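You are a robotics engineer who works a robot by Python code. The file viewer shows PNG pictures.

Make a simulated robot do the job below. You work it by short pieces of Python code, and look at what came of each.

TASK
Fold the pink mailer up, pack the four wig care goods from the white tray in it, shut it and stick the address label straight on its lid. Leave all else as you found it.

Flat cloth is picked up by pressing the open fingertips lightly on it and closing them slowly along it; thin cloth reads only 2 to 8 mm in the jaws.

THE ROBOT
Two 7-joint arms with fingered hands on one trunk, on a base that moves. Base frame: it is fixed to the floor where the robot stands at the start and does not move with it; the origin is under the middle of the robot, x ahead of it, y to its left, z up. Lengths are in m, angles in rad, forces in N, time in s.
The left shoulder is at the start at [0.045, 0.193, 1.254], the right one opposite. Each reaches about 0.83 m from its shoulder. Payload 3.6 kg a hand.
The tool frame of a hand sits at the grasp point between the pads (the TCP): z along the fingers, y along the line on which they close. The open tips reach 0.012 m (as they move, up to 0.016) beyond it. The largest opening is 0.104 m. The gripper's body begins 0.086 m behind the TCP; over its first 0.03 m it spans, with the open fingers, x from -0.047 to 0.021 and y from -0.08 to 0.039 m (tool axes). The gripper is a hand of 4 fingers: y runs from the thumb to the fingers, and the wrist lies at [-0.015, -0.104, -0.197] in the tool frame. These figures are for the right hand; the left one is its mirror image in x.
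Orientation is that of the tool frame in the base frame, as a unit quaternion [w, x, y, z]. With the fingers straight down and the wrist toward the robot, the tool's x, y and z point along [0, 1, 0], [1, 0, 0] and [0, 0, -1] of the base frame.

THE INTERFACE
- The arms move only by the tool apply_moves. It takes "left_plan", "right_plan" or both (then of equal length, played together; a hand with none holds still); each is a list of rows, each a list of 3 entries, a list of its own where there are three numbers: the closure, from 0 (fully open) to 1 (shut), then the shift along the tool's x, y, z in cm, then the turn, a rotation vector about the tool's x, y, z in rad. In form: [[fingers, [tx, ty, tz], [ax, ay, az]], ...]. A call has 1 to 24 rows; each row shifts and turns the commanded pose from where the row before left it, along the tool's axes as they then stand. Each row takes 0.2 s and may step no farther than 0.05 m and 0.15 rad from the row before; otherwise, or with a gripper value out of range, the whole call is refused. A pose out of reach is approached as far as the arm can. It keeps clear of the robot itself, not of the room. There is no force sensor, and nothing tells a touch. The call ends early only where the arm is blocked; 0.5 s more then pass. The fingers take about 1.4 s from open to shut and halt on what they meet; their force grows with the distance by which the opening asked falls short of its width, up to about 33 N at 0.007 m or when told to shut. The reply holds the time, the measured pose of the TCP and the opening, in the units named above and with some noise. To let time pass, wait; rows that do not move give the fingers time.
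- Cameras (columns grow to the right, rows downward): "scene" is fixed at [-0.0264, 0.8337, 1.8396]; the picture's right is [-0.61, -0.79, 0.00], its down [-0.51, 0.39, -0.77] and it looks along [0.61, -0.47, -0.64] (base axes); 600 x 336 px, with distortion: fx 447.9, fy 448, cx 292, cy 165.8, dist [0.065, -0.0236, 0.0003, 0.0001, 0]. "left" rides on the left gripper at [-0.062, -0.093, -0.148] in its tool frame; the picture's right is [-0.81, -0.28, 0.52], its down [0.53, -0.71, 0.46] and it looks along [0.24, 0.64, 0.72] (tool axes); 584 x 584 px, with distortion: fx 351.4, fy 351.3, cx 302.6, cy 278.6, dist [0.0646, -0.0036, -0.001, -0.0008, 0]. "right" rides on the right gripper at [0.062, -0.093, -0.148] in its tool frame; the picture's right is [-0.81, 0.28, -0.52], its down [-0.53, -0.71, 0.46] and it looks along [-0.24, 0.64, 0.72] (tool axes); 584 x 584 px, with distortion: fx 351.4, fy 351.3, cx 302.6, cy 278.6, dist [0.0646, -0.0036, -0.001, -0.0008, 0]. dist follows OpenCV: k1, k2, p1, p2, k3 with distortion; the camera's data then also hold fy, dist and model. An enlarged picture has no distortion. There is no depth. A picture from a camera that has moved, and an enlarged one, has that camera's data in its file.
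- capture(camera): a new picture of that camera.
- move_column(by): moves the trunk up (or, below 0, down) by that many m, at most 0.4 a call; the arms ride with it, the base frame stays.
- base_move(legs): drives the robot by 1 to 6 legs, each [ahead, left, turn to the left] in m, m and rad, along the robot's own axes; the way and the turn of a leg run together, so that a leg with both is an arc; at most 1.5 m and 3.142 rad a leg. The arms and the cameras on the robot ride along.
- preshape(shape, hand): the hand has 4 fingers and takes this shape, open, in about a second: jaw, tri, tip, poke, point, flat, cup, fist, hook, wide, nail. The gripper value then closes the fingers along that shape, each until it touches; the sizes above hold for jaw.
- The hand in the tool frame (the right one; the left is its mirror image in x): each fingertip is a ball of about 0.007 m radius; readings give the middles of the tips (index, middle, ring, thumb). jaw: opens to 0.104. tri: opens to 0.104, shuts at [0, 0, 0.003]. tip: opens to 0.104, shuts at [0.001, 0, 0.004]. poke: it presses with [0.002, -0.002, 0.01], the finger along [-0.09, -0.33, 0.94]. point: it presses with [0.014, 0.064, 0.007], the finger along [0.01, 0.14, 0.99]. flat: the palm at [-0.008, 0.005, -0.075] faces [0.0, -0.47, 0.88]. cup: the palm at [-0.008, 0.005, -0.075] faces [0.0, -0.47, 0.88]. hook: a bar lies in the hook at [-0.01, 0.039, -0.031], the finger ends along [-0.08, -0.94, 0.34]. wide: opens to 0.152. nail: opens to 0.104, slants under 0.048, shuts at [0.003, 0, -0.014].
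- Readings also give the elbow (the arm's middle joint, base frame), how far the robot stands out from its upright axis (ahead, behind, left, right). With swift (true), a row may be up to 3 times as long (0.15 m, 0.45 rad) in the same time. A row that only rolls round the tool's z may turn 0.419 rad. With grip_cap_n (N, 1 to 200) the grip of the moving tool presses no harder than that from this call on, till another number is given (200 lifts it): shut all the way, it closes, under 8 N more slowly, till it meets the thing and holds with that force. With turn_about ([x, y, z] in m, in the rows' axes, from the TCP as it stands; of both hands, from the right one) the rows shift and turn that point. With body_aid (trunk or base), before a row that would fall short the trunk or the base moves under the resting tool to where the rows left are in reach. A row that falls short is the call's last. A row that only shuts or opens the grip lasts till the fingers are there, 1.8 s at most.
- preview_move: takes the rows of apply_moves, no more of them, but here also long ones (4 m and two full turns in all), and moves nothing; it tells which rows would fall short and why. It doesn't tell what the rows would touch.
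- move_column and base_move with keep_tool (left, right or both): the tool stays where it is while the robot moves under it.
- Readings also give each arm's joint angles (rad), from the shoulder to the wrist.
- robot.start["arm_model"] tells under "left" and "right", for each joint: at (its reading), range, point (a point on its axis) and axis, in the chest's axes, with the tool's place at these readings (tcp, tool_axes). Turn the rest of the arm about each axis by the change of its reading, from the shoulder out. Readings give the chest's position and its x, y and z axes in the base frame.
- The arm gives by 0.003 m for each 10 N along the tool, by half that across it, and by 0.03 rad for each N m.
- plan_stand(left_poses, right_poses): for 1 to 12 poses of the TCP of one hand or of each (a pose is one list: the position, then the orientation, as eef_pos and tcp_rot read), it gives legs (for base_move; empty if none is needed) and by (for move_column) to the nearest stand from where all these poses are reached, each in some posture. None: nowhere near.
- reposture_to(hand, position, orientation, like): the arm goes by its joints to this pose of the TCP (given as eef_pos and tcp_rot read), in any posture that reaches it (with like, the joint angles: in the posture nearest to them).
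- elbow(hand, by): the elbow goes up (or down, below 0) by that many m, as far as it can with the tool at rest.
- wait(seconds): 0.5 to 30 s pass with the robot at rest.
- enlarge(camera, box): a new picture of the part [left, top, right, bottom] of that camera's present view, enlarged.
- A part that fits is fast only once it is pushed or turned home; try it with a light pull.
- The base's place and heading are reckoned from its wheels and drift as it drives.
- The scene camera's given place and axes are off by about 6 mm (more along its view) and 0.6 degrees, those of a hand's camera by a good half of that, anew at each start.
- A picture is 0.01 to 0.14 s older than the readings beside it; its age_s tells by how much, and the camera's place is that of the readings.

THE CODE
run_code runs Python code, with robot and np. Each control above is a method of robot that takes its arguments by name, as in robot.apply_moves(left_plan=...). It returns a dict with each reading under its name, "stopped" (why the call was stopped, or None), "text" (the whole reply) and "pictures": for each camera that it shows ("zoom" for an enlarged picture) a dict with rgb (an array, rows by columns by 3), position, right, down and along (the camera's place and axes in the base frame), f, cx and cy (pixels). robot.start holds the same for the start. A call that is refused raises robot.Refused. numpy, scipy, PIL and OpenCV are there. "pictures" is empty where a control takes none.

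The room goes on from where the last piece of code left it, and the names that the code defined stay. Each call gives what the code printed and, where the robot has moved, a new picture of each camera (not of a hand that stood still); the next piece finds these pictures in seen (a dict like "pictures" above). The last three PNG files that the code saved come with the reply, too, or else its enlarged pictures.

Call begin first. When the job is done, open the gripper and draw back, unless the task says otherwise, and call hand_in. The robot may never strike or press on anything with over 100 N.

Request:
begin()

```text
The code runs in /workdir/runs/start0.
clock: 0.0
left_eef_pos: [0.3954, 0.1393, 0.9142]
left_tcp_rot: [0.0, 0.708, 0.707, -0.001]
left_width: 0.1036
left_shape: jaw
left_fingertips: [[-0.0056, 0.0576, 0.0031], [0.0106, 0.0592, 0.0038], [0.0285, 0.0597, 0.0002], [0.0006, -0.0585, 0.002]]
left_joint angles: [0.374, 0.326, -0.339, 2.344, 0.059, -1.669, 0.469]
left_elbow: [0.0862, 0.283, 0.9543]
right_eef_pos: [0.3689, -0.2005, 0.9555]
right_tcp_rot: [0.0, 0.707, 0.707, 0.0]
right_width: 0.1035
right_shape: jaw
right_fingertips: [[0.0058, 0.0582, 0.0024], [-0.0107, 0.0588, 0.0045], [-0.0274, 0.0596, 0.0002], [0.0001, -0.0592, 0.001]]
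right_joint angles: [0.305, 0.305, -0.031, 2.51, 0.223, -1.803, 0.271]
right_elbow: [0.0677, -0.2865, 0.9549]
trunk travel left (down, up): [-0.479, 0.057]
robot x, y, heading: [0.0009, 0.001, 0.002]
stands out: [0.472, 0.26, 0.35, 0.347]
chest position: [0.0271, 0.0006, 1.2596]
chest axes: [[0.9452, 0.0, -0.3264], [0.0, 1.0, 0.0], [0.3264, 0.0, 0.9452]]
at 0 s; pictures: scene, right, left
```

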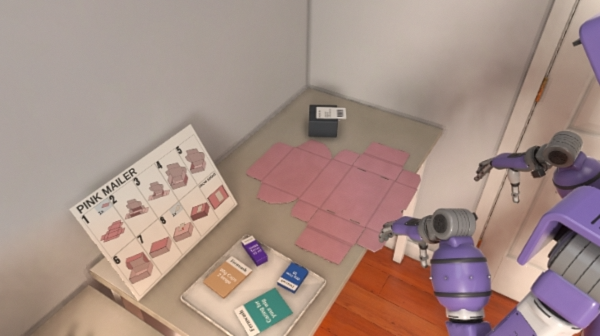

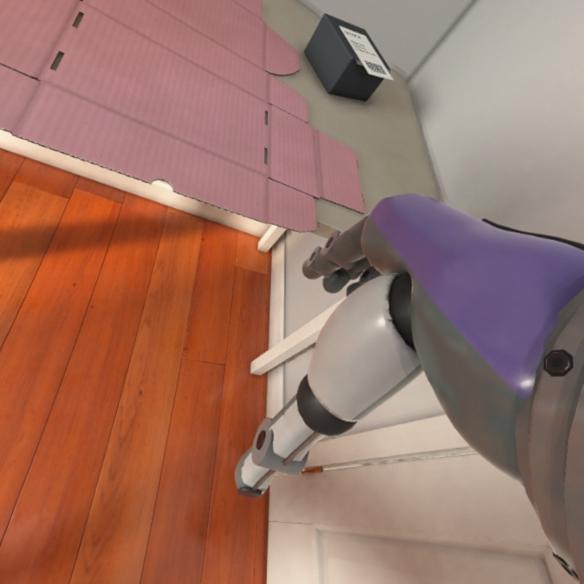

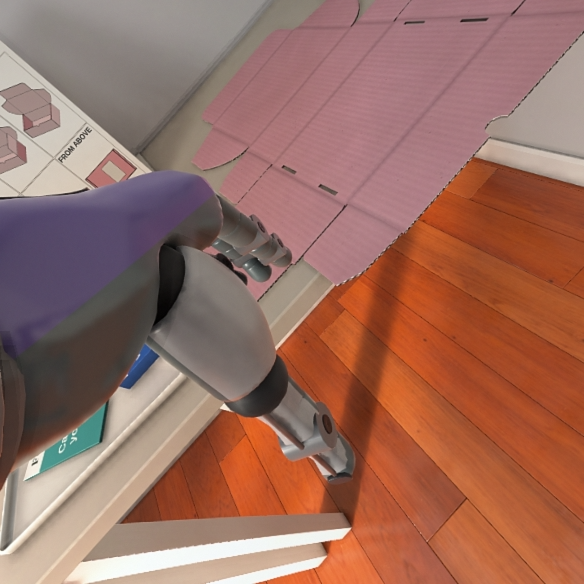

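```python
import pprint
print(robot.start.keys())
pprint.pprint(robot.start['arm_model'])
for k,v in robot.start['pictures'].items():
    print(k,{a:b for a,b in v.items() if a!='rgb'})
r=robot.enlarge(camera='scene',box=[60,115,250,305])
r=robot.enlarge(camera='scene',box=[240,125,430,275])
r=robot.enlarge(camera='scene',box=[170,225,340,336])
```

```text
dict_keys(['stopped', 'text', 'clock', 'left_eef_pos', 'left_tcp_rot', 'left_width', 'left_shape', 'left_fingertips', 'left_joint angles', 'left_elbow', 'right_eef_pos', 'right_tcp_rot', 'right_width', 'right_shape', 'right_fingertips', 'right_joint angles', 'right_elbow', 'trunk travel left (down, up)', 'robot x, y, heading', 'stands out', 'chest position', 'chest axes', 'pictures', 'arm_model'])
{'left': {'at': [0.37402,
                 0.32638,
                 -0.33947,
                 2.34398,
                 0.06004,
                 -1.66906,
                 0.4688],
          'axis': [[0.0, -1.0, 0.0],
                   [0.9309, 0.0, 0.3653],
                   [-0.346, -0.3207, 0.8817],
                   [-0.1994, -0.8932, -0.4031],
                   [-0.4144, 0.4496, -0.7913],
                   [-0.2523, -0.8921, -0.3748],
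                   [-0.8295, 0.0, 0.5585]],
          'point': [[0.02, 0.1246, 0.0],
                    [0.02, 0.1926, 0.0],
                    [0.0524, 0.2226, -0.0825],
                    [0.1547, 0.2835, -0.268],
                    [0.2188, 0.2423, -0.2084],
                    [0.2999, 0.1542, -0.0535],
                    [0.3456, 0.1542, -0.0842]],
          'range': [[-1.15192, 2.96706],
                    [-0.40143, 2.56563],
                    [-2.56563, 2.56563],
                    [0.03491, 2.51327],
                    [-2.86234, 2.86234],
                    [-2.00713, 2.00713],
                    [-3.00197, 3.00197]],
          'slides': [False, False, False, False, False, False, False],
          'tcp': [0.463, 0.1392, -0.2058],
          'tool_axes': [[0.0, 1.0, 0.0],
                        [0.9452, 0.0, 0.3263],
                        [0.3263, 0.0, -0.9452]]},
 'right': {'at': [0.30596,
                  0.30631,
                  -0.03142,
                  2.50943,
                  0.2241,
                  -1.80275,
                  0.2714],
           'axis': [[0.0, -1.0, 0.0],
                    [-0.9535, 0.0, -0.3013],
                    [0.2872, -0.3015, -0.9092],
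                    [-0.0609, -0.953, 0.2968],
                    [0.3331, 0.2609, 0.9061],
                    [0.1496, -0.9634, 0.2224],
                    [0.8295, -0.0001, -0.5585]],
           'point': [[0.02, -0.1246, 0.0],
                     [0.02, -0.1926, 0.0],
                     [0.0469, -0.2208, -0.0851],
                     [0.1375, -0.2858, -0.2751],
                     [0.1956, -0.2663, -0.2004],
                     [0.2609, -0.2152, -0.023],
                     [0.3065, -0.2152, -0.0537]],
           'range': [[-1.15192, 2.96706],
                     [-0.40143, 2.56563],
                     [-2.56563, 2.56563],
                     [0.03491, 2.51327],
                     [-2.86234, 2.86234],
                     [-2.00713, 2.00713],
                     [-3.00197, 3.00197]],
           'slides': [False, False, False, False, False, False, False],
           'tcp': [0.424, -0.2002, -0.1753],
           'tool_axes': [[0.0001, 1.0, -0.0001],
                         [0.9453, 0.0, 0.3263],
                         [0.3263, -0.0001, -0.9453]]}}
scene {'position': array([-0.0264,  0.8337,  1.8396]), 'right': array([-0.609 , -0.7932,  0.    ]), 'down': array([-0.5077,  0.3898, -0.7683]), 'along': array([ 0.6094, -0.4679, -0.6401]), 'f': 447.9, 'cx': 292.0, 'cy': 165.8, 'fy': 448.0, 'dist': array([ 0.065 , -0.0236,  0.0003,  0.0001,  0.    ]), 'model': 'radial', 'age_s': 0.04}
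right {'position': array([ 0.2767, -0.1373,  1.1028]), 'right': array([ 0.2752, -0.8105,  0.517 ]), 'down': array([-0.7124, -0.533 , -0.4565]), 'along': array([ 0.6456, -0.2426, -0.7241]), 'f': 351.4, 'cx': 302.6, 'cy': 278.6, 'fy': 351.3, 'dist': array([ 0.0646, -0.0036, -0.001 , -0.0008,  0.    ]), 'model': 'radial', 'age_s': 0.023}
left {'position': array([0.303 , 0.0767, 1.0627]), 'right': array([-0.273 , -0.8111, -0.5174]), 'down': array([-0.7137,  0.5314, -0.4564]), 'along': array([ 0.645 ,  0.2447, -0.7239]), 'f': 351.4, 'cx': 302.6, 'cy': 278.6, 'fy': 351.3, 'dist': array([ 0.0646, -0.0036, -0.001 , -0.0008,  0.    ]), 'model': 'radial', 'age_s': 0.033}
at 0 s; pictures: 002_zoom.png, 003_zoom.png, 004_zoom.png
```

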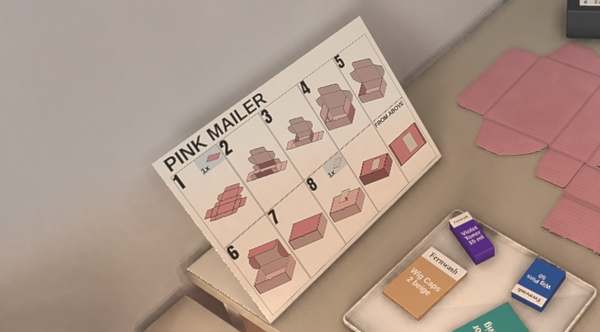

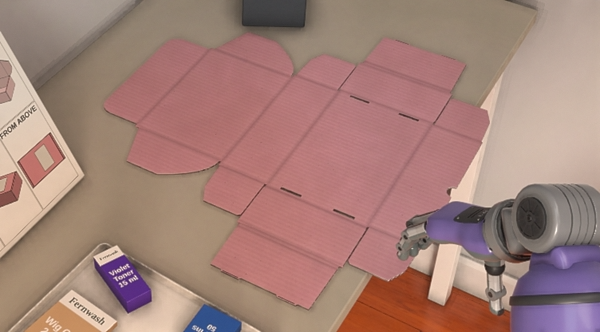

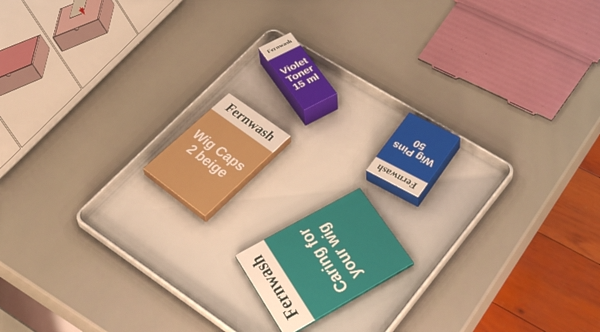

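```python
from PIL import Image
def zoom(cam,box,name=None,scale=2):
    r=robot.enlarge(camera=cam,box=box)
    p=r['pictures']['zoom']
    if name:
        im=Image.fromarray(p['rgb']); im=im.resize((im.width*scale,im.height*scale),Image.LANCZOS); im.save(name)
    return p
p=zoom('scene',[80,175,180,231],'a.png')
print(p['rgb'].shape,{a:b for a,b in p.items() if a!='rgb'})
p=zoom('scene',[140,135,240,200],'b.png')
p=zoom('scene',[110,200,210,290],'c.png')
```

```text
(332, 600, 3) {'position': array([-0.0264,  0.8337,  1.8396]), 'right': array([-0.609 , -0.7932,  0.    ]), 'down': array([-0.5077,  0.3898, -0.7683]), 'along': array([ 0.6094, -0.4679, -0.6401]), 'f': 2666.5, 'cx': 1254.6, 'cy': -54.0, 'age_s': 0.04}
at 0 s; pictures: a.png, b.png, c.png
```

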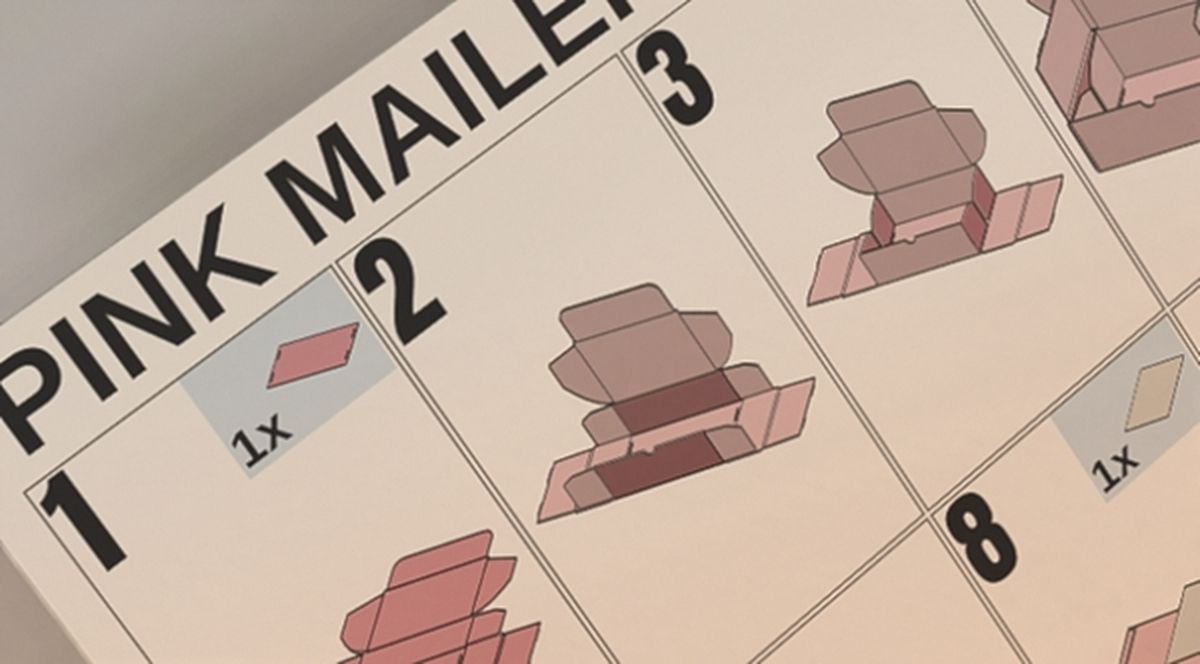

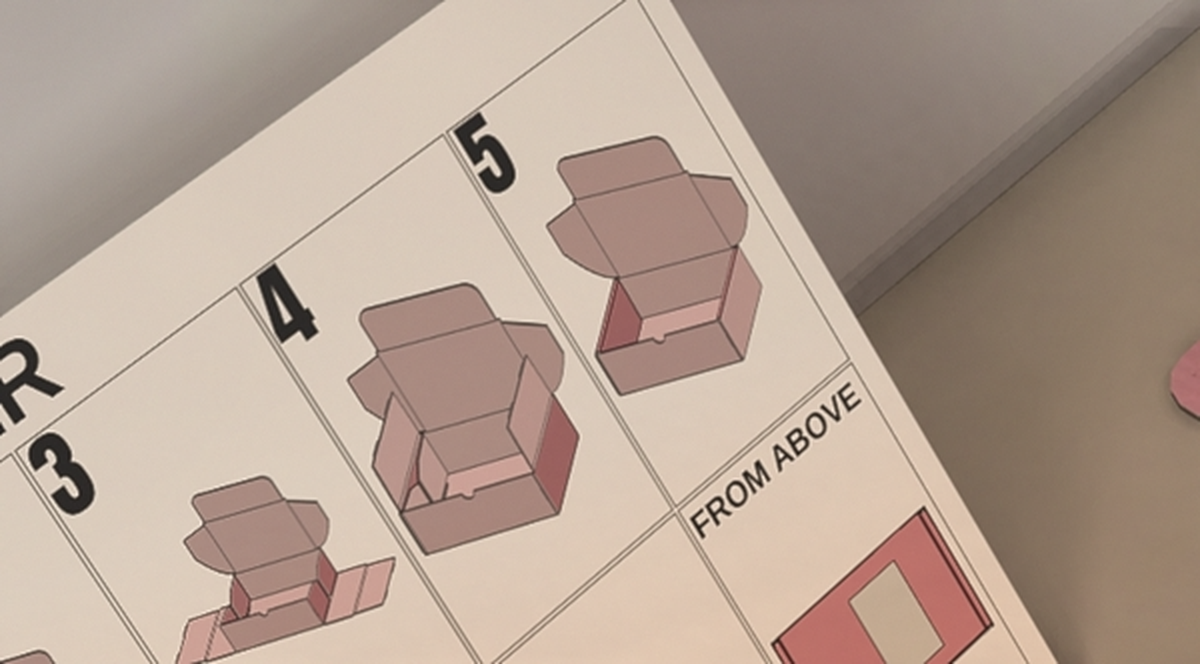

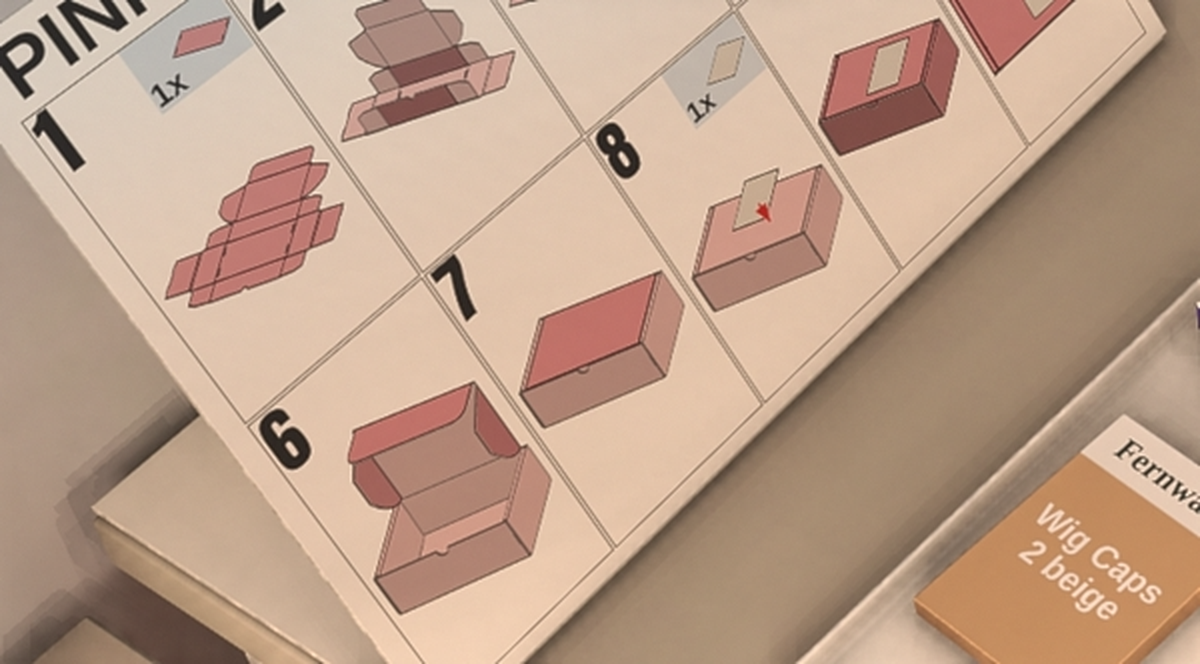

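```python
p=zoom('scene',[150,180,250,236],'a.png')
p=zoom('scene',[280,92,380,148],'b.png')
p=zoom('scene',[235,130,435,270],'c.png')
```

```text
at 0 s; pictures: a.png, b.png, c.png
```

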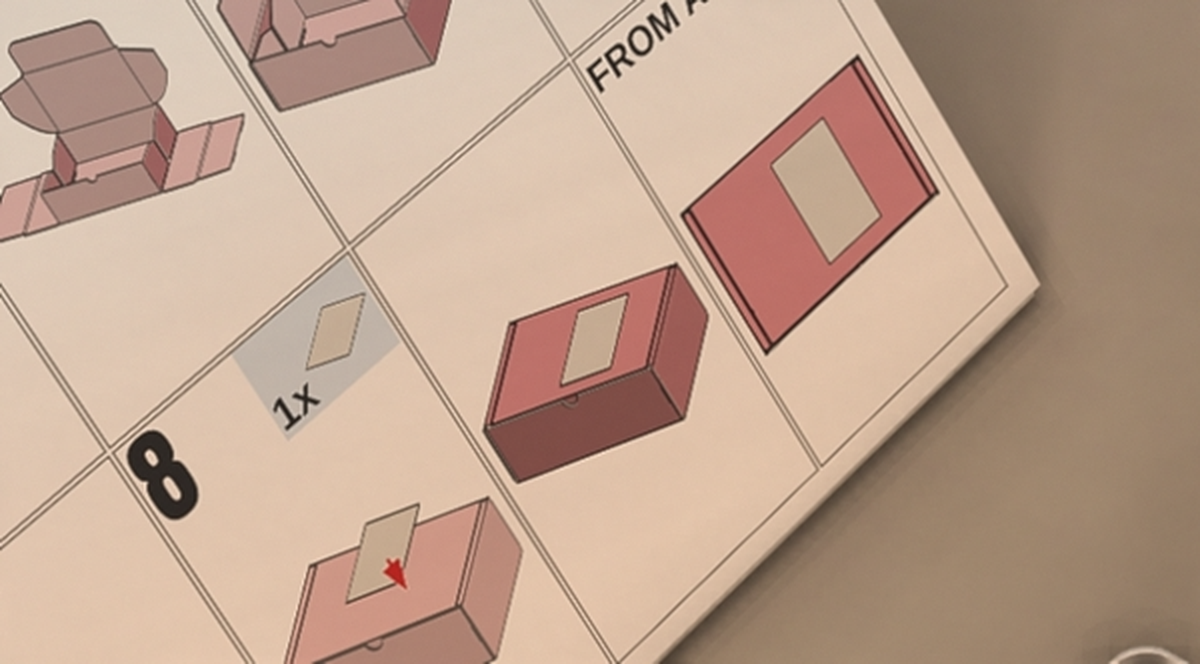

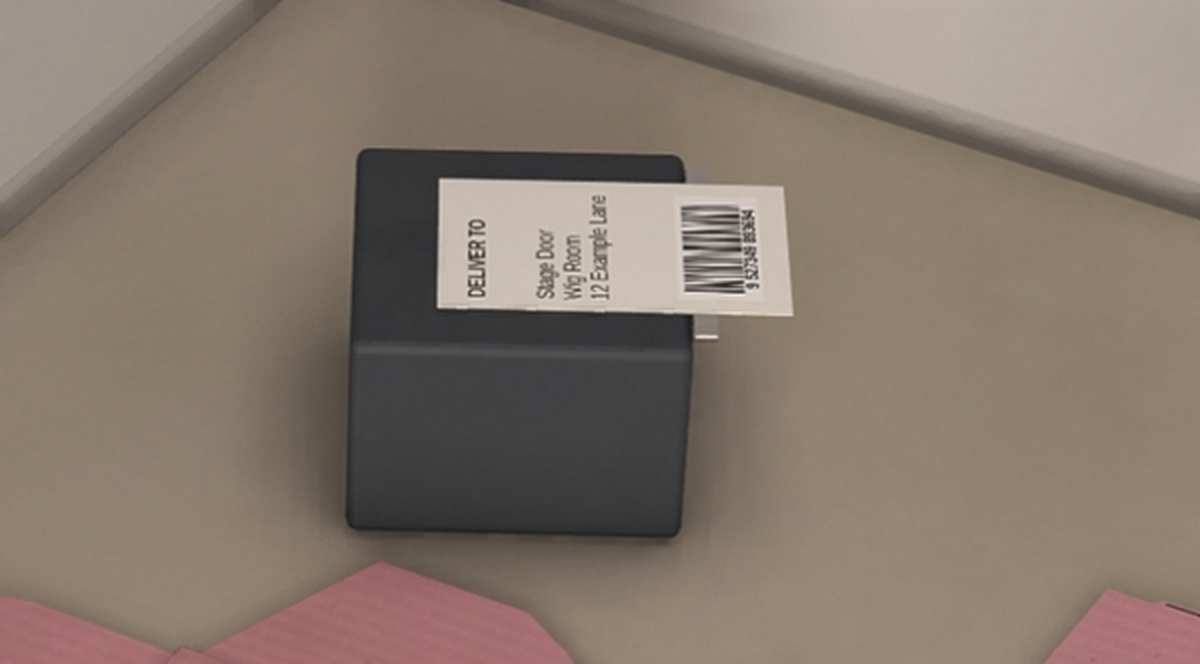

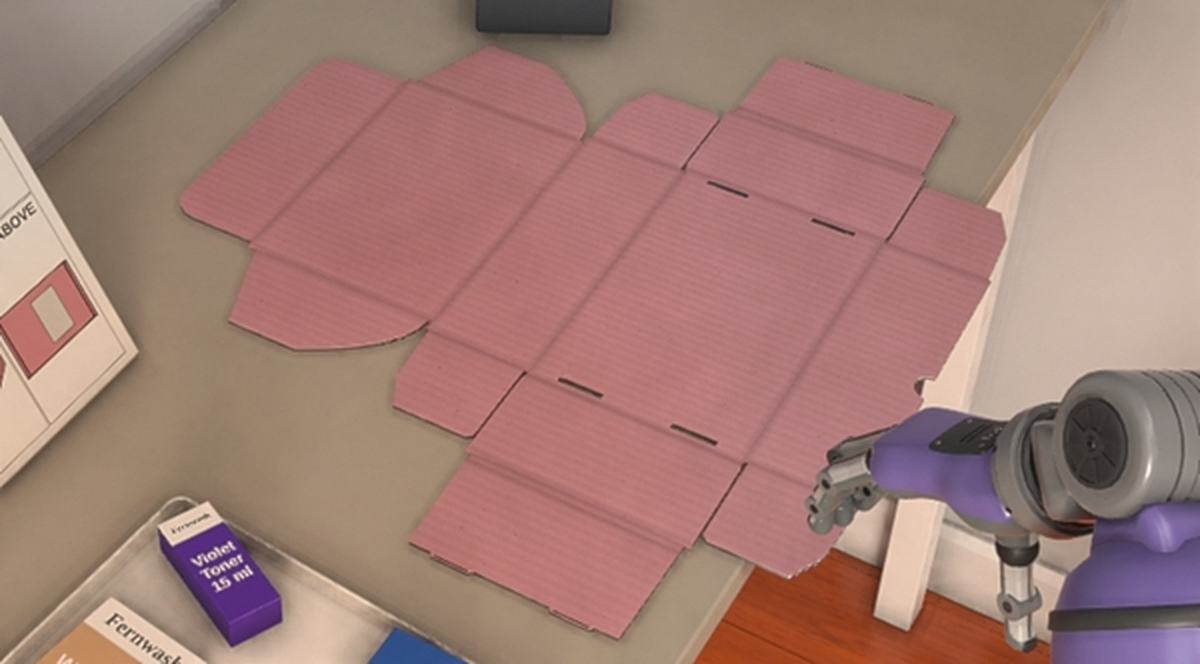

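```python
import cv2, numpy as np
from scipy.spatial.transform import Rotation as Rot
np.set_printoptions(precision=4,suppress=True,linewidth=150)
def Kd(p):
    K=np.array([[p['f'],0,p['cx']],[0,p.get('fy',p['f']),p['cy']],[0,0,1.]])
    d=np.array(p.get('dist',np.zeros(5)),float)
    return K,d
def Rc(p): return np.stack([p['right'],p['down'],p['along']],1)
def ray(p,uv):
    K,d=Kd(p)
    n=cv2.undistortPoints(np.array([[uv]],float),K,d)[0,0]
    v=Rc(p)@np.array([n[0],n[1],1.]); return np.array(p['position'],float),v/np.linalg.norm(v)
def onz(p,uv,z):
    o,v=ray(p,uv); return o+v*(z-o[2])/v[2]
def onplane(p,uv,p0,n):
    o,v=ray(p,uv); n=np.array(n,float); return o+v*((np.array(p0)-o)@n)/(v@n)
def proj(p,X):
    X=np.atleast_2d(np.array(X,float)); K,d=Kd(p)
    Xc=(X-p['position'])@Rc(p)
    return cv2.projectPoints(Xc,np.zeros(3),np.zeros(3),K,d)[0][:,0]
def tri(obs):
    A=np.zeros((3,3));b=np.zeros(3);rs=[]
    for p,uv in obs:
        o,v=ray(p,uv);M=np.eye(3)-np.outer(v,v);A+=M;b+=M@o;rs.append((o,M))
    X=np.linalg.solve(A,b)
    return X,[round(float(np.linalg.norm(M@(X-o))),4) for o,M in rs]
def save(p,name,scale=2):
    im=Image.fromarray(p['rgb']); im.resize((int(im.width*scale),int(im.height*scale)),Image.LANCZOS).save(name)
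pS=zoom('scene',[235,130,435,270],'c.png')
pR=zoom('right',[0,0,400,400],'a.png')
pL=zoom('left',[184,0,584,400],'b.png')
print(pR['rgb'].shape,pL['rgb'].shape)
```

```text
(584, 584, 3) (584, 584, 3)
at 0 s; pictures: c.png, a.png, b.png
```

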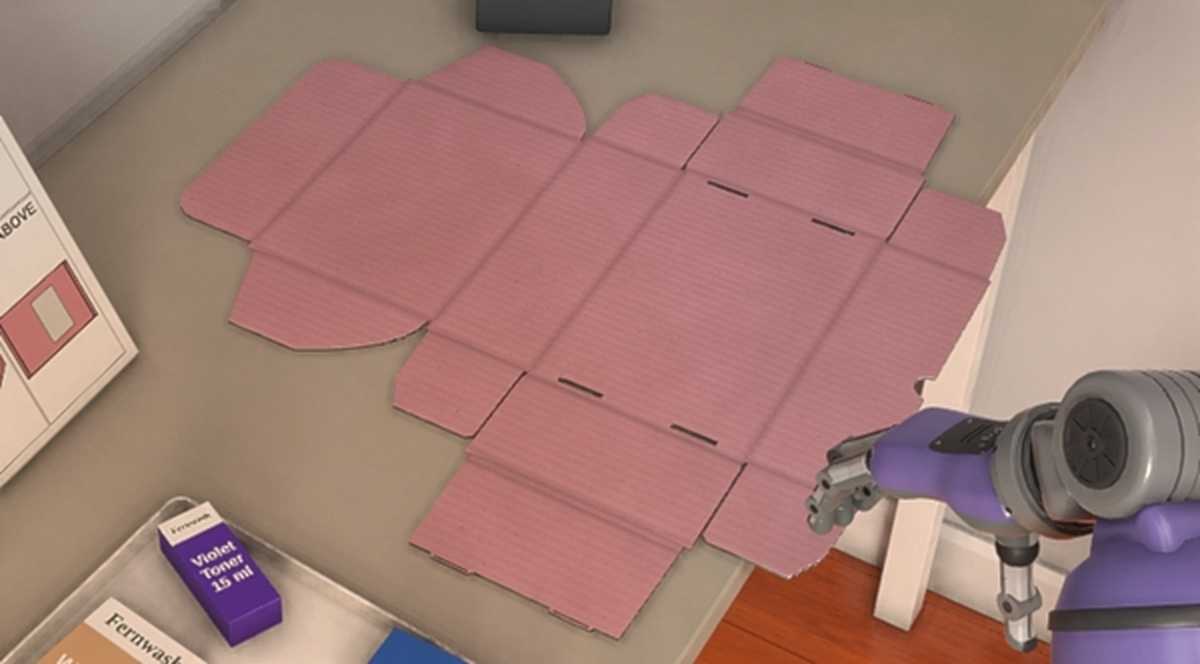

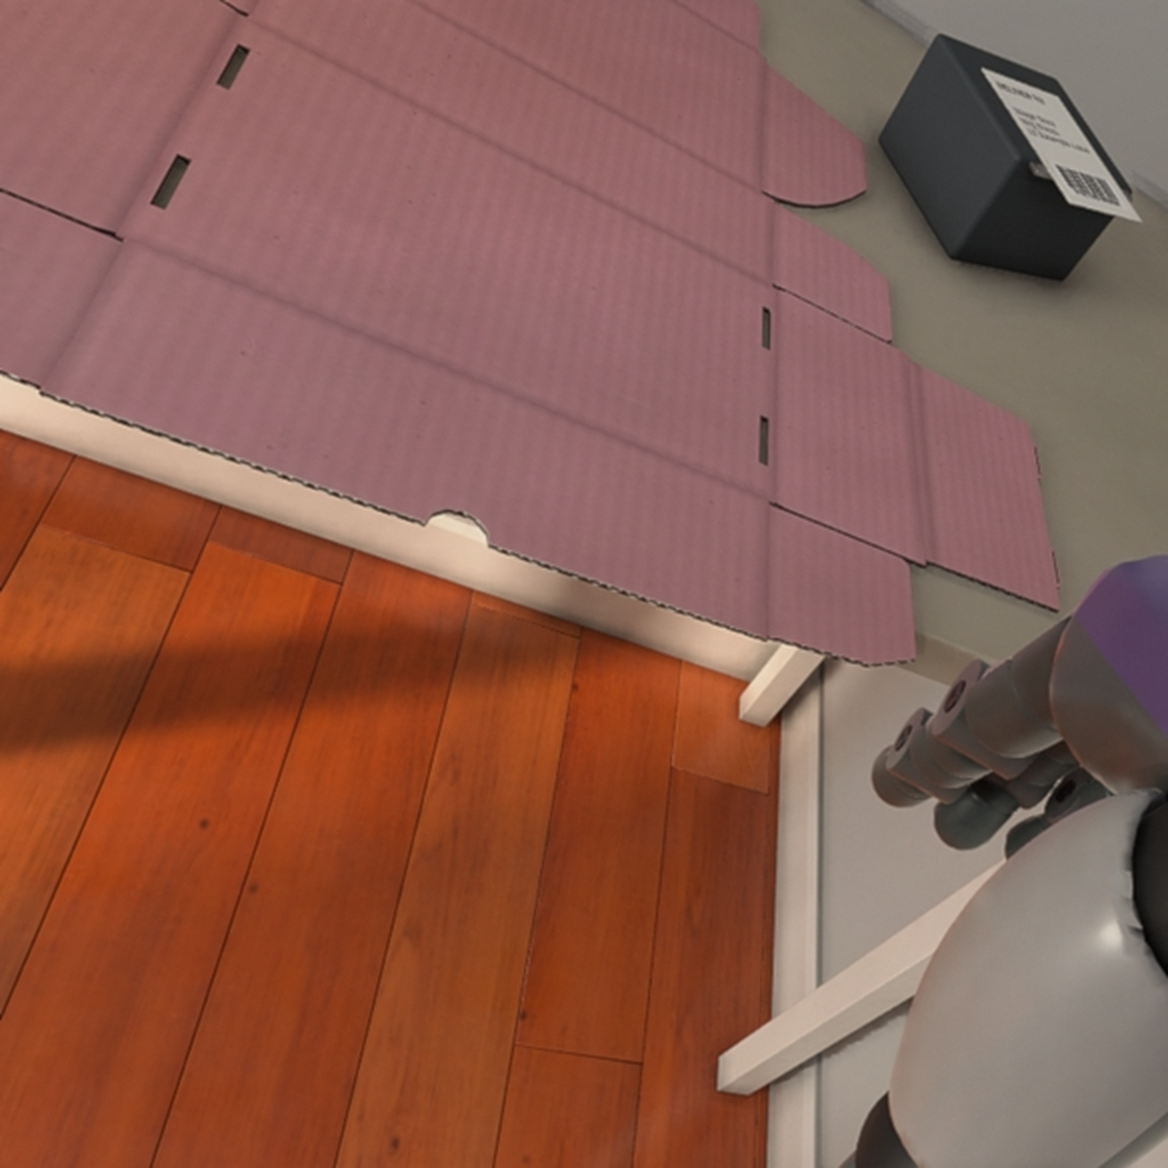

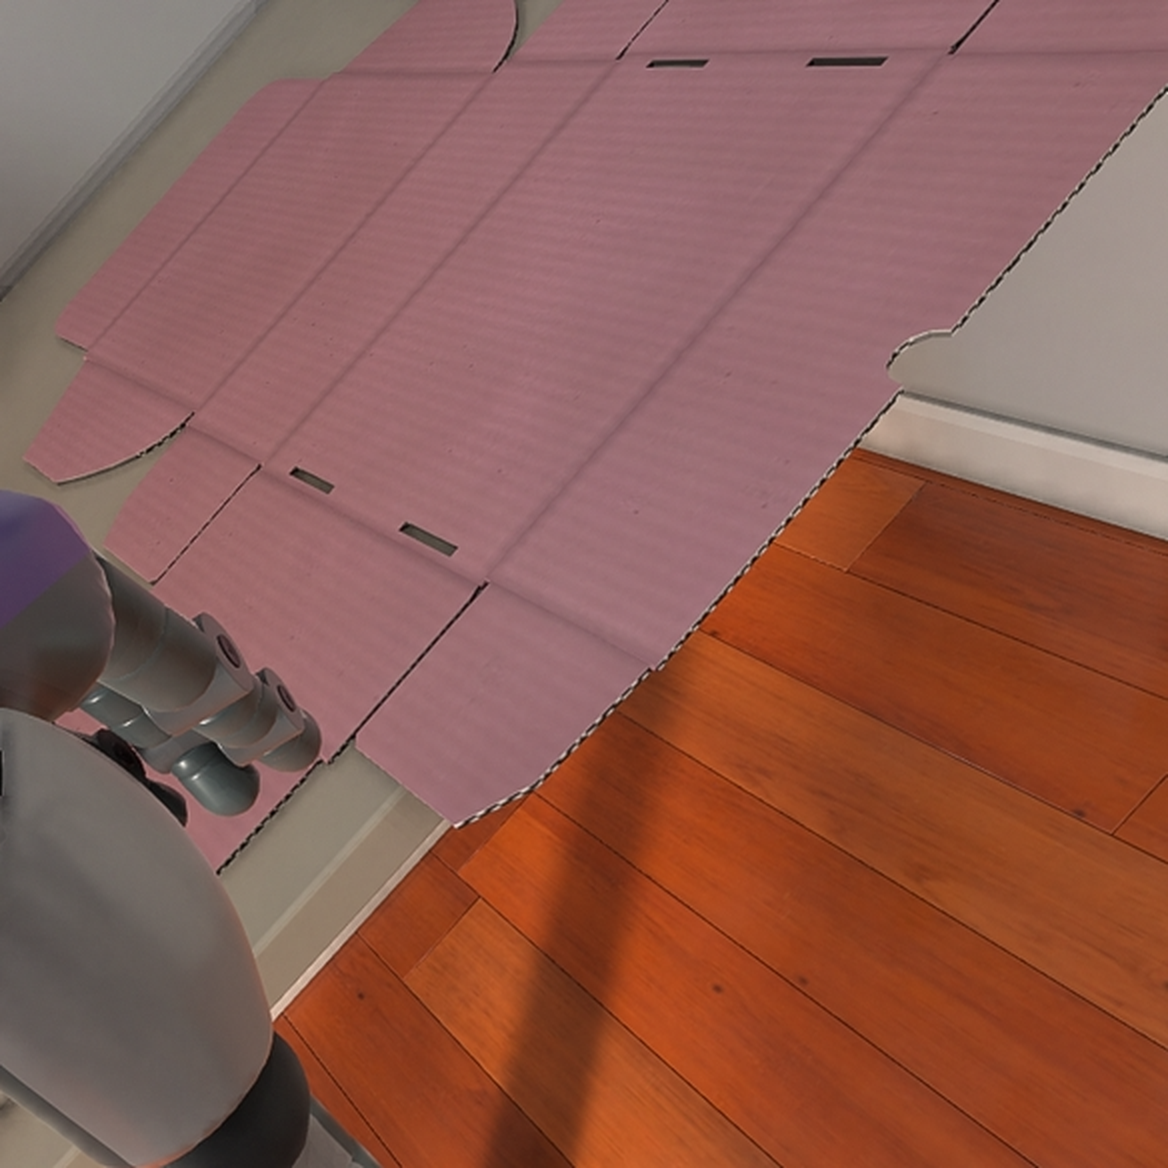

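```python
h=lambda u,v:(u/2-0.25,v/2-0.25)
sl={'LB':[(580,387),(233,66),(312,480)],'LF':[(694,435),(170,182),(429,539)],'RB':[(727,189),(766,328),(678,64)],'RF':[(833,227),(763,440),(847,62)]}
for k,(s,r_,l) in sl.items():
    print(k,tri([(pS,h(*s)),(pR,h(*r_)),(pL,h(*l))]),tri([(pR,h(*r_)),(pL,h(*l))]))
```

```text
LB (array([0.6947, 0.125 , 0.8065]), [0.0058, 0.0089, 0.0043]) (array([0.6933, 0.1263, 0.8042]), [0.0063, 0.0063])
LF (array([0.6163, 0.0944, 0.8068]), [0.0053, 0.0086, 0.0046]) (array([0.6175, 0.0966, 0.8026]), [0.0063, 0.0063])
RB (array([ 0.7824, -0.096 ,  0.8059]), [0.0074, 0.0092, 0.003]) (array([ 0.7769, -0.0936,  0.8053]), [0.0057, 0.0057])
RF (array([ 0.7032, -0.1258,  0.8071]), [0.0077, 0.0091, 0.0032]) (array([ 0.7   , -0.1235,  0.8052]), [0.0056, 0.0056])
at 0 s; pictures: none, as the robot has not moved
```

```python
def ortho(p,O,ang,z,xr,yr,res=0.001,grid=0.05,name=None):
    # top view: picture up = +a (ahead), picture left = +b
    ea=np.array([np.cos(ang),np.sin(ang),0]);eb=np.array([-np.sin(ang),np.cos(ang),0])
    A=np.arange(xr[1],xr[0],-res);B=np.arange(yr[1],yr[0],-res)
    AA,BB=np.meshgrid(A,B,indexing='ij')
    X=np.array([O[0],O[1],z])+AA[...,None]*ea+BB[...,None]*eb
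    uv=proj(p,X.reshape(-1,3)).reshape(len(A),len(B),2).astype(np.float32)
    im=cv2.remap(p['rgb'],uv[...,0],uv[...,1],cv2.INTER_CUBIC)
    if grid:
        for a in np.arange(np.ceil(xr[0]/grid),np.floor(xr[1]/grid)+1)*grid:
            i=int(round((xr[1]-a)/res)); cv2.line(im,(0,i),(12,i),(0,255,255),1); cv2.putText(im,'%.2f'%a,(14,i+4),0,0.4,(0,255,255),1)
            for b in np.arange(np.ceil(yr[0]/grid),np.floor(yr[1]/grid)+1)*grid:
                j=int(round((yr[1]-b)/res)); cv2.circle(im,(j,i),1,(0,255,255),-1)
        for b in np.arange(np.ceil(yr[0]/grid),np.floor(yr[1]/grid)+1)*grid:
            j=int(round((yr[1]-b)/res)); cv2.putText(im,'%.2f'%b,(j-16,12),0,0.4,(0,255,255),1)
    if name: Image.fromarray(im).save(name)
    return im
S0=robot.start['pictures']['scene']
ortho(S0,(0,0),0,0.803,(0.1,1.5),(-0.7,0.9),res=0.0015,grid=0.1,name='a.png')
ortho(pS,(0.70,0.0),np.radians(21),0.806,(-0.2,0.45),(-0.35,0.35),res=0.0006,name='b.png')
```

```text
at 0 s; pictures: a.png, b.png
```

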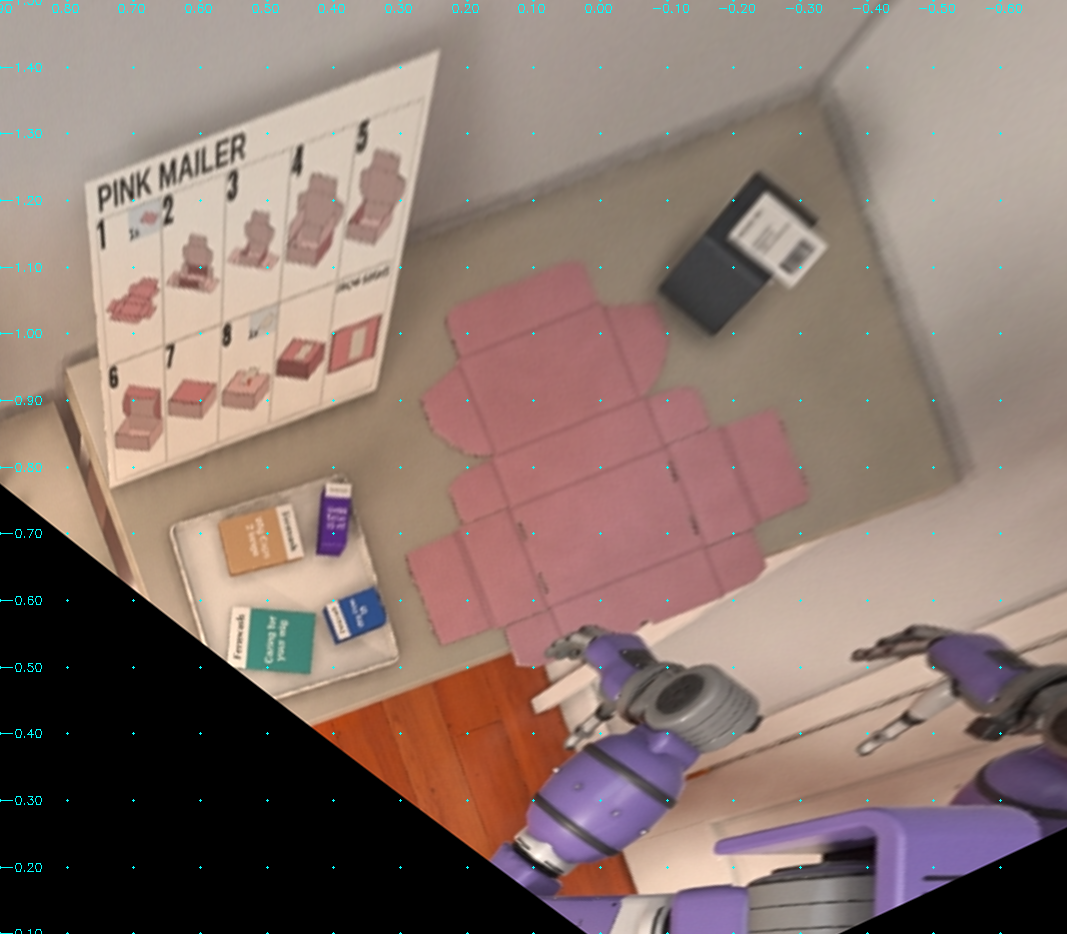

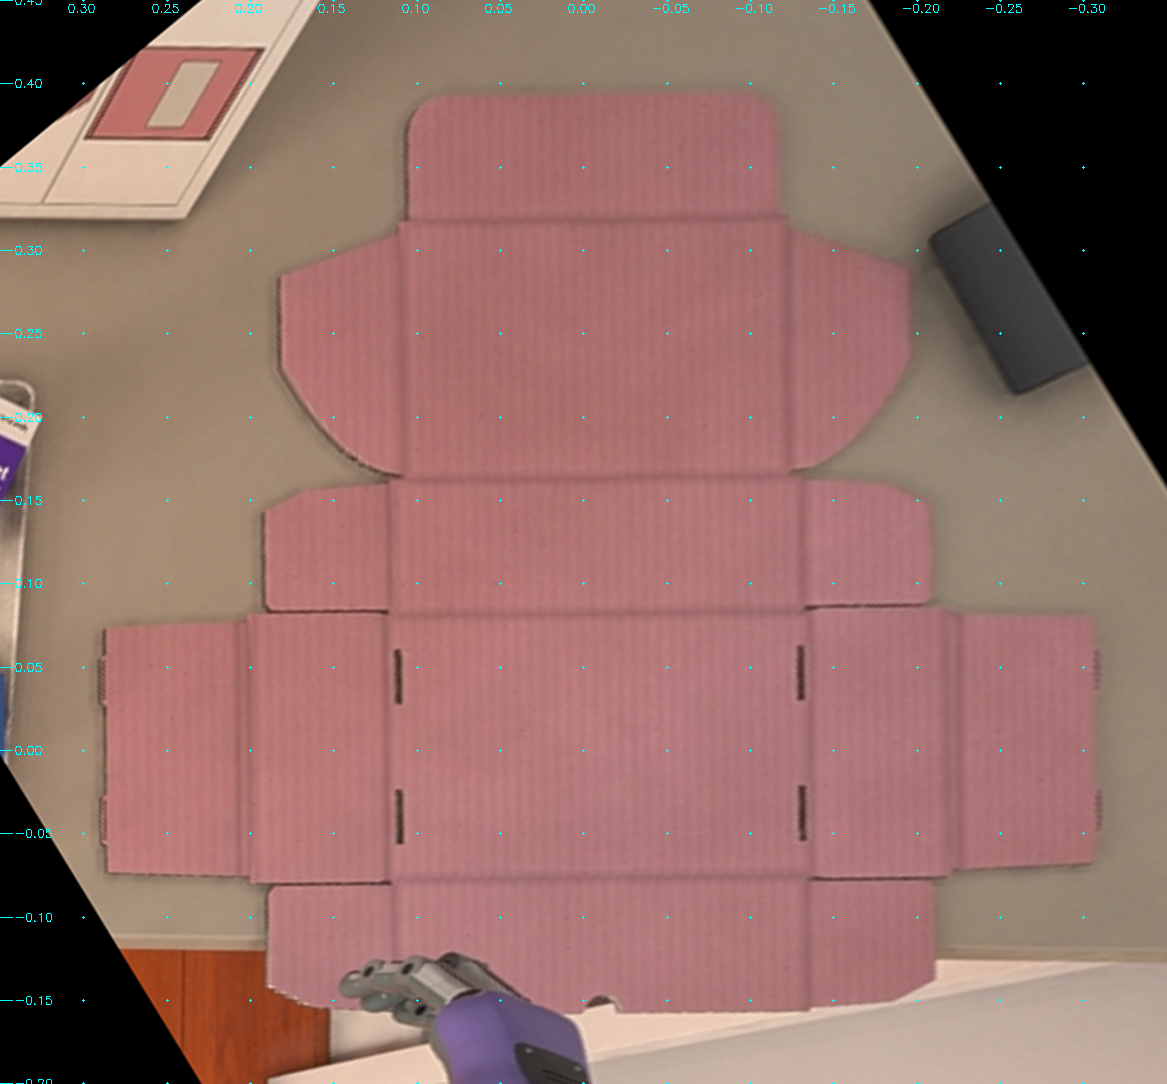

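```python
print([a for a in dir(robot) if not a.startswith('_')])
print(robot.start['text'])
def q2R(q): return Rot.from_quat([q[1],q[2],q[3],q[0]]).as_matrix()
def R2q(R):
    x,y,z,w=Rot.from_matrix(R).as_quat(); return [float(w),float(x),float(y),float(z)]
AM=robot.start['arm_model']
def fk_chest(hand,q):
    m=AM[hand]; R=np.eye(3);t=np.zeros(3);pts=[];axs=[]
    for i in range(7):
        ax=np.array(m['axis'][i]);ax=ax/np.linalg.norm(ax);p=np.array(m['point'][i])
        pts.append(R@p+t);axs.append(R@ax)
        Ri=Rot.from_rotvec(ax*(q[i]-m['at'][i])).as_matrix()
        t=R@(p-Ri@p)+t;R=R@Ri
    return R@np.array(m['tcp'])+t,R@np.array(m['tool_axes']).T,np.array(pts),np.array(axs)
def fk(hand,q,st):
    p,R,pts,axs=fk_chest(hand,q);C=np.array(st['chest axes']).T;c=np.array(st['chest position'])
    return C@p+c,C@R,pts@C.T+c,axs@C.T
st=robot.start
for hd in ['left','right']:
    p,R,pts,axs=fk(hd,st[hd+'_joint angles'],st);print(p,st[hd+'_eef_pos']);print(R);print(pts)
    print('joints in tool',(pts-p)@R, axs@R)
```

```text
['Refused', 'start']
clock: 0.0
left_eef_pos: [0.3954, 0.1393, 0.9142]
left_tcp_rot: [0.0, 0.708, 0.707, -0.001]
left_width: 0.1036
left_shape: jaw
left_fingertips: [[-0.0056, 0.0576, 0.0031], [0.0106, 0.0592, 0.0038], [0.0285, 0.0597, 0.0002], [0.0006, -0.0585, 0.002]]
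left_joint angles: [0.374, 0.326, -0.339, 2.344, 0.059, -1.669, 0.469]
left_elbow: [0.0862, 0.283, 0.9543]
right_eef_pos: [0.3689, -0.2005, 0.9555]
right_tcp_rot: [0.0, 0.707, 0.707, 0.0]
right_width: 0.1035
right_shape: jaw
right_fingertips: [[0.0058, 0.0582, 0.0024], [-0.0107, 0.0588, 0.0045], [-0.0274, 0.0596, 0.0002], [0.0001, -0.0592, 0.001]]
right_joint angles: [0.305, 0.305, -0.031, 2.51, 0.223, -1.803, 0.271]
right_elbow: [0.0677, -0.2865, 0.9549]
trunk travel left (down, up): [-0.479, 0.057]
robot x, y, heading: [0.0009, 0.001, 0.002]
stands out: [0.472, 0.26, 0.35, 0.347]
chest position: [0.0271, 0.0006, 1.2596]
chest axes: [[0.9452, 0.0, -0.3264], [0.0, 1.0, 0.0], [0.3264, 0.0, 0.9452]]
[0.3977 0.14   0.9141] [0.3954, 0.1393, 0.9142]
[[-0.0012  0.9999  0.0006]
 [ 1.      0.0012  0.0001]
 [ 0.0001  0.0006 -0.9999]]
[[0.046  0.1252 1.2531]
 [0.046  0.1932 1.2531]
 [0.0497 0.2232 1.1645]
 [0.0858 0.284  0.9558]
 [0.1659 0.2428 0.9912]
 [0.2931 0.1548 1.1112]
 [0.3263 0.1549 1.0673]]
joints in tool [[-0.0143 -0.3515 -0.3392]
 [ 0.0537 -0.3514 -0.3392]
 [ 0.0836 -0.3478 -0.2506]
 [ 0.1444 -0.3117 -0.0418]
 [ 0.1031 -0.2316 -0.0772]
 [ 0.015  -0.1045 -0.1972]
 [ 0.015  -0.0713 -0.1532]] [[-1.     -0.0012 -0.0001]
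 [-0.0012  0.999  -0.0408]
 [-0.3202 -0.0391 -0.9464]
 [-0.8931 -0.3208  0.3153]
 [ 0.4498 -0.6498  0.6126]
 [-0.892  -0.3609  0.272 ]
 [-0.     -0.6018 -0.7985]]
[ 0.3704 -0.1996  0.9554] [0.3689, -0.2005, 0.9555]
[[ 0.0009  1.     -0.0004]
 [ 1.     -0.0008  0.0003]
 [ 0.0002 -0.0004 -1.    ]]
[[ 0.046  -0.124   1.2531]
 [ 0.046  -0.192   1.2531]
 [ 0.0436 -0.2201  1.1638]
 [ 0.067  -0.2848  0.9546]
 [ 0.1463 -0.2654  1.0062]
 [ 0.266  -0.2145  1.1526]
 [ 0.2991 -0.2145  1.1087]]
joints in tool [[ 0.0753 -0.3246 -0.2975]
 [ 0.0073 -0.3245 -0.2976]
 [-0.0208 -0.3269 -0.2083]
 [-0.0855 -0.3033  0.0009]
 [-0.066  -0.2241 -0.0507]
 [-0.015  -0.1045 -0.1972]
 [-0.015  -0.0714 -0.1533]] [[-1.      0.0008 -0.0003]
 [-0.0009 -0.9996 -0.027 ]
 [-0.3005 -0.0256  0.9534]
 [-0.9533  0.0398 -0.2994]
 [ 0.2604  0.6104 -0.748 ]
 [-0.9635  0.2137 -0.1611]
 [ 0.      0.6019  0.7986]]
at 0 s; pictures: none, as the robot has not moved
```

```python
ST=dict(robot.start)
def upd(r):
    global ST
    for k,v in r.items():
        if k!='pictures': ST[k]=v
    if r.get('stopped'): print('STOPPED',r['stopped'])
    return r
r=upd(robot.base_move(legs=[[0,0,np.radians(21)-0.002],[0.08,-0.24,0]]))
print(r['text'])
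```

```text
clock: 3.9
left_eef_pos: [0.4798, 0.0731, 0.9147]
left_tcp_rot: [0.0, 0.568, 0.823, 0.0]
left_width: 0.1036
left_shape: jaw
left_fingertips: [[-0.0056, 0.0576, 0.0031], [0.0106, 0.0592, 0.0038], [0.0285, 0.0597, 0.0002], [0.0006, -0.0585, 0.002]]
left_joint angles: [0.374, 0.326, -0.339, 2.344, 0.059, -1.669, 0.469]
left_elbow: [0.1358, 0.0993, 0.9559]
right_eef_pos: [0.5732, -0.253, 0.9557]
right_tcp_rot: [0.0, 0.568, 0.823, 0.0]
right_width: 0.1035
right_shape: jaw
right_fingertips: [[0.0058, 0.0582, 0.0024], [-0.0107, 0.0588, 0.0045], [-0.0274, 0.0596, 0.0002], [0.0001, -0.0592, 0.001]]
right_joint angles: [0.305, 0.305, -0.031, 2.51, 0.223, -1.803, 0.271]
right_elbow: [0.3203, -0.4407, 0.9537]
trunk travel left (down, up): [-0.479, 0.057]
robot x, y, heading: [0.1564, -0.1968, 0.362]
stands out: [0.472, 0.26, 0.35, 0.346]
chest position: [0.1814, -0.1864, 1.2609]
chest axes: [[0.8846, 0.3333, -0.3263], [-0.3527, 0.9357, -0.0005], [0.3052, 0.1155, 0.9453]]
at 4 s; pictures: scene, right, left
```

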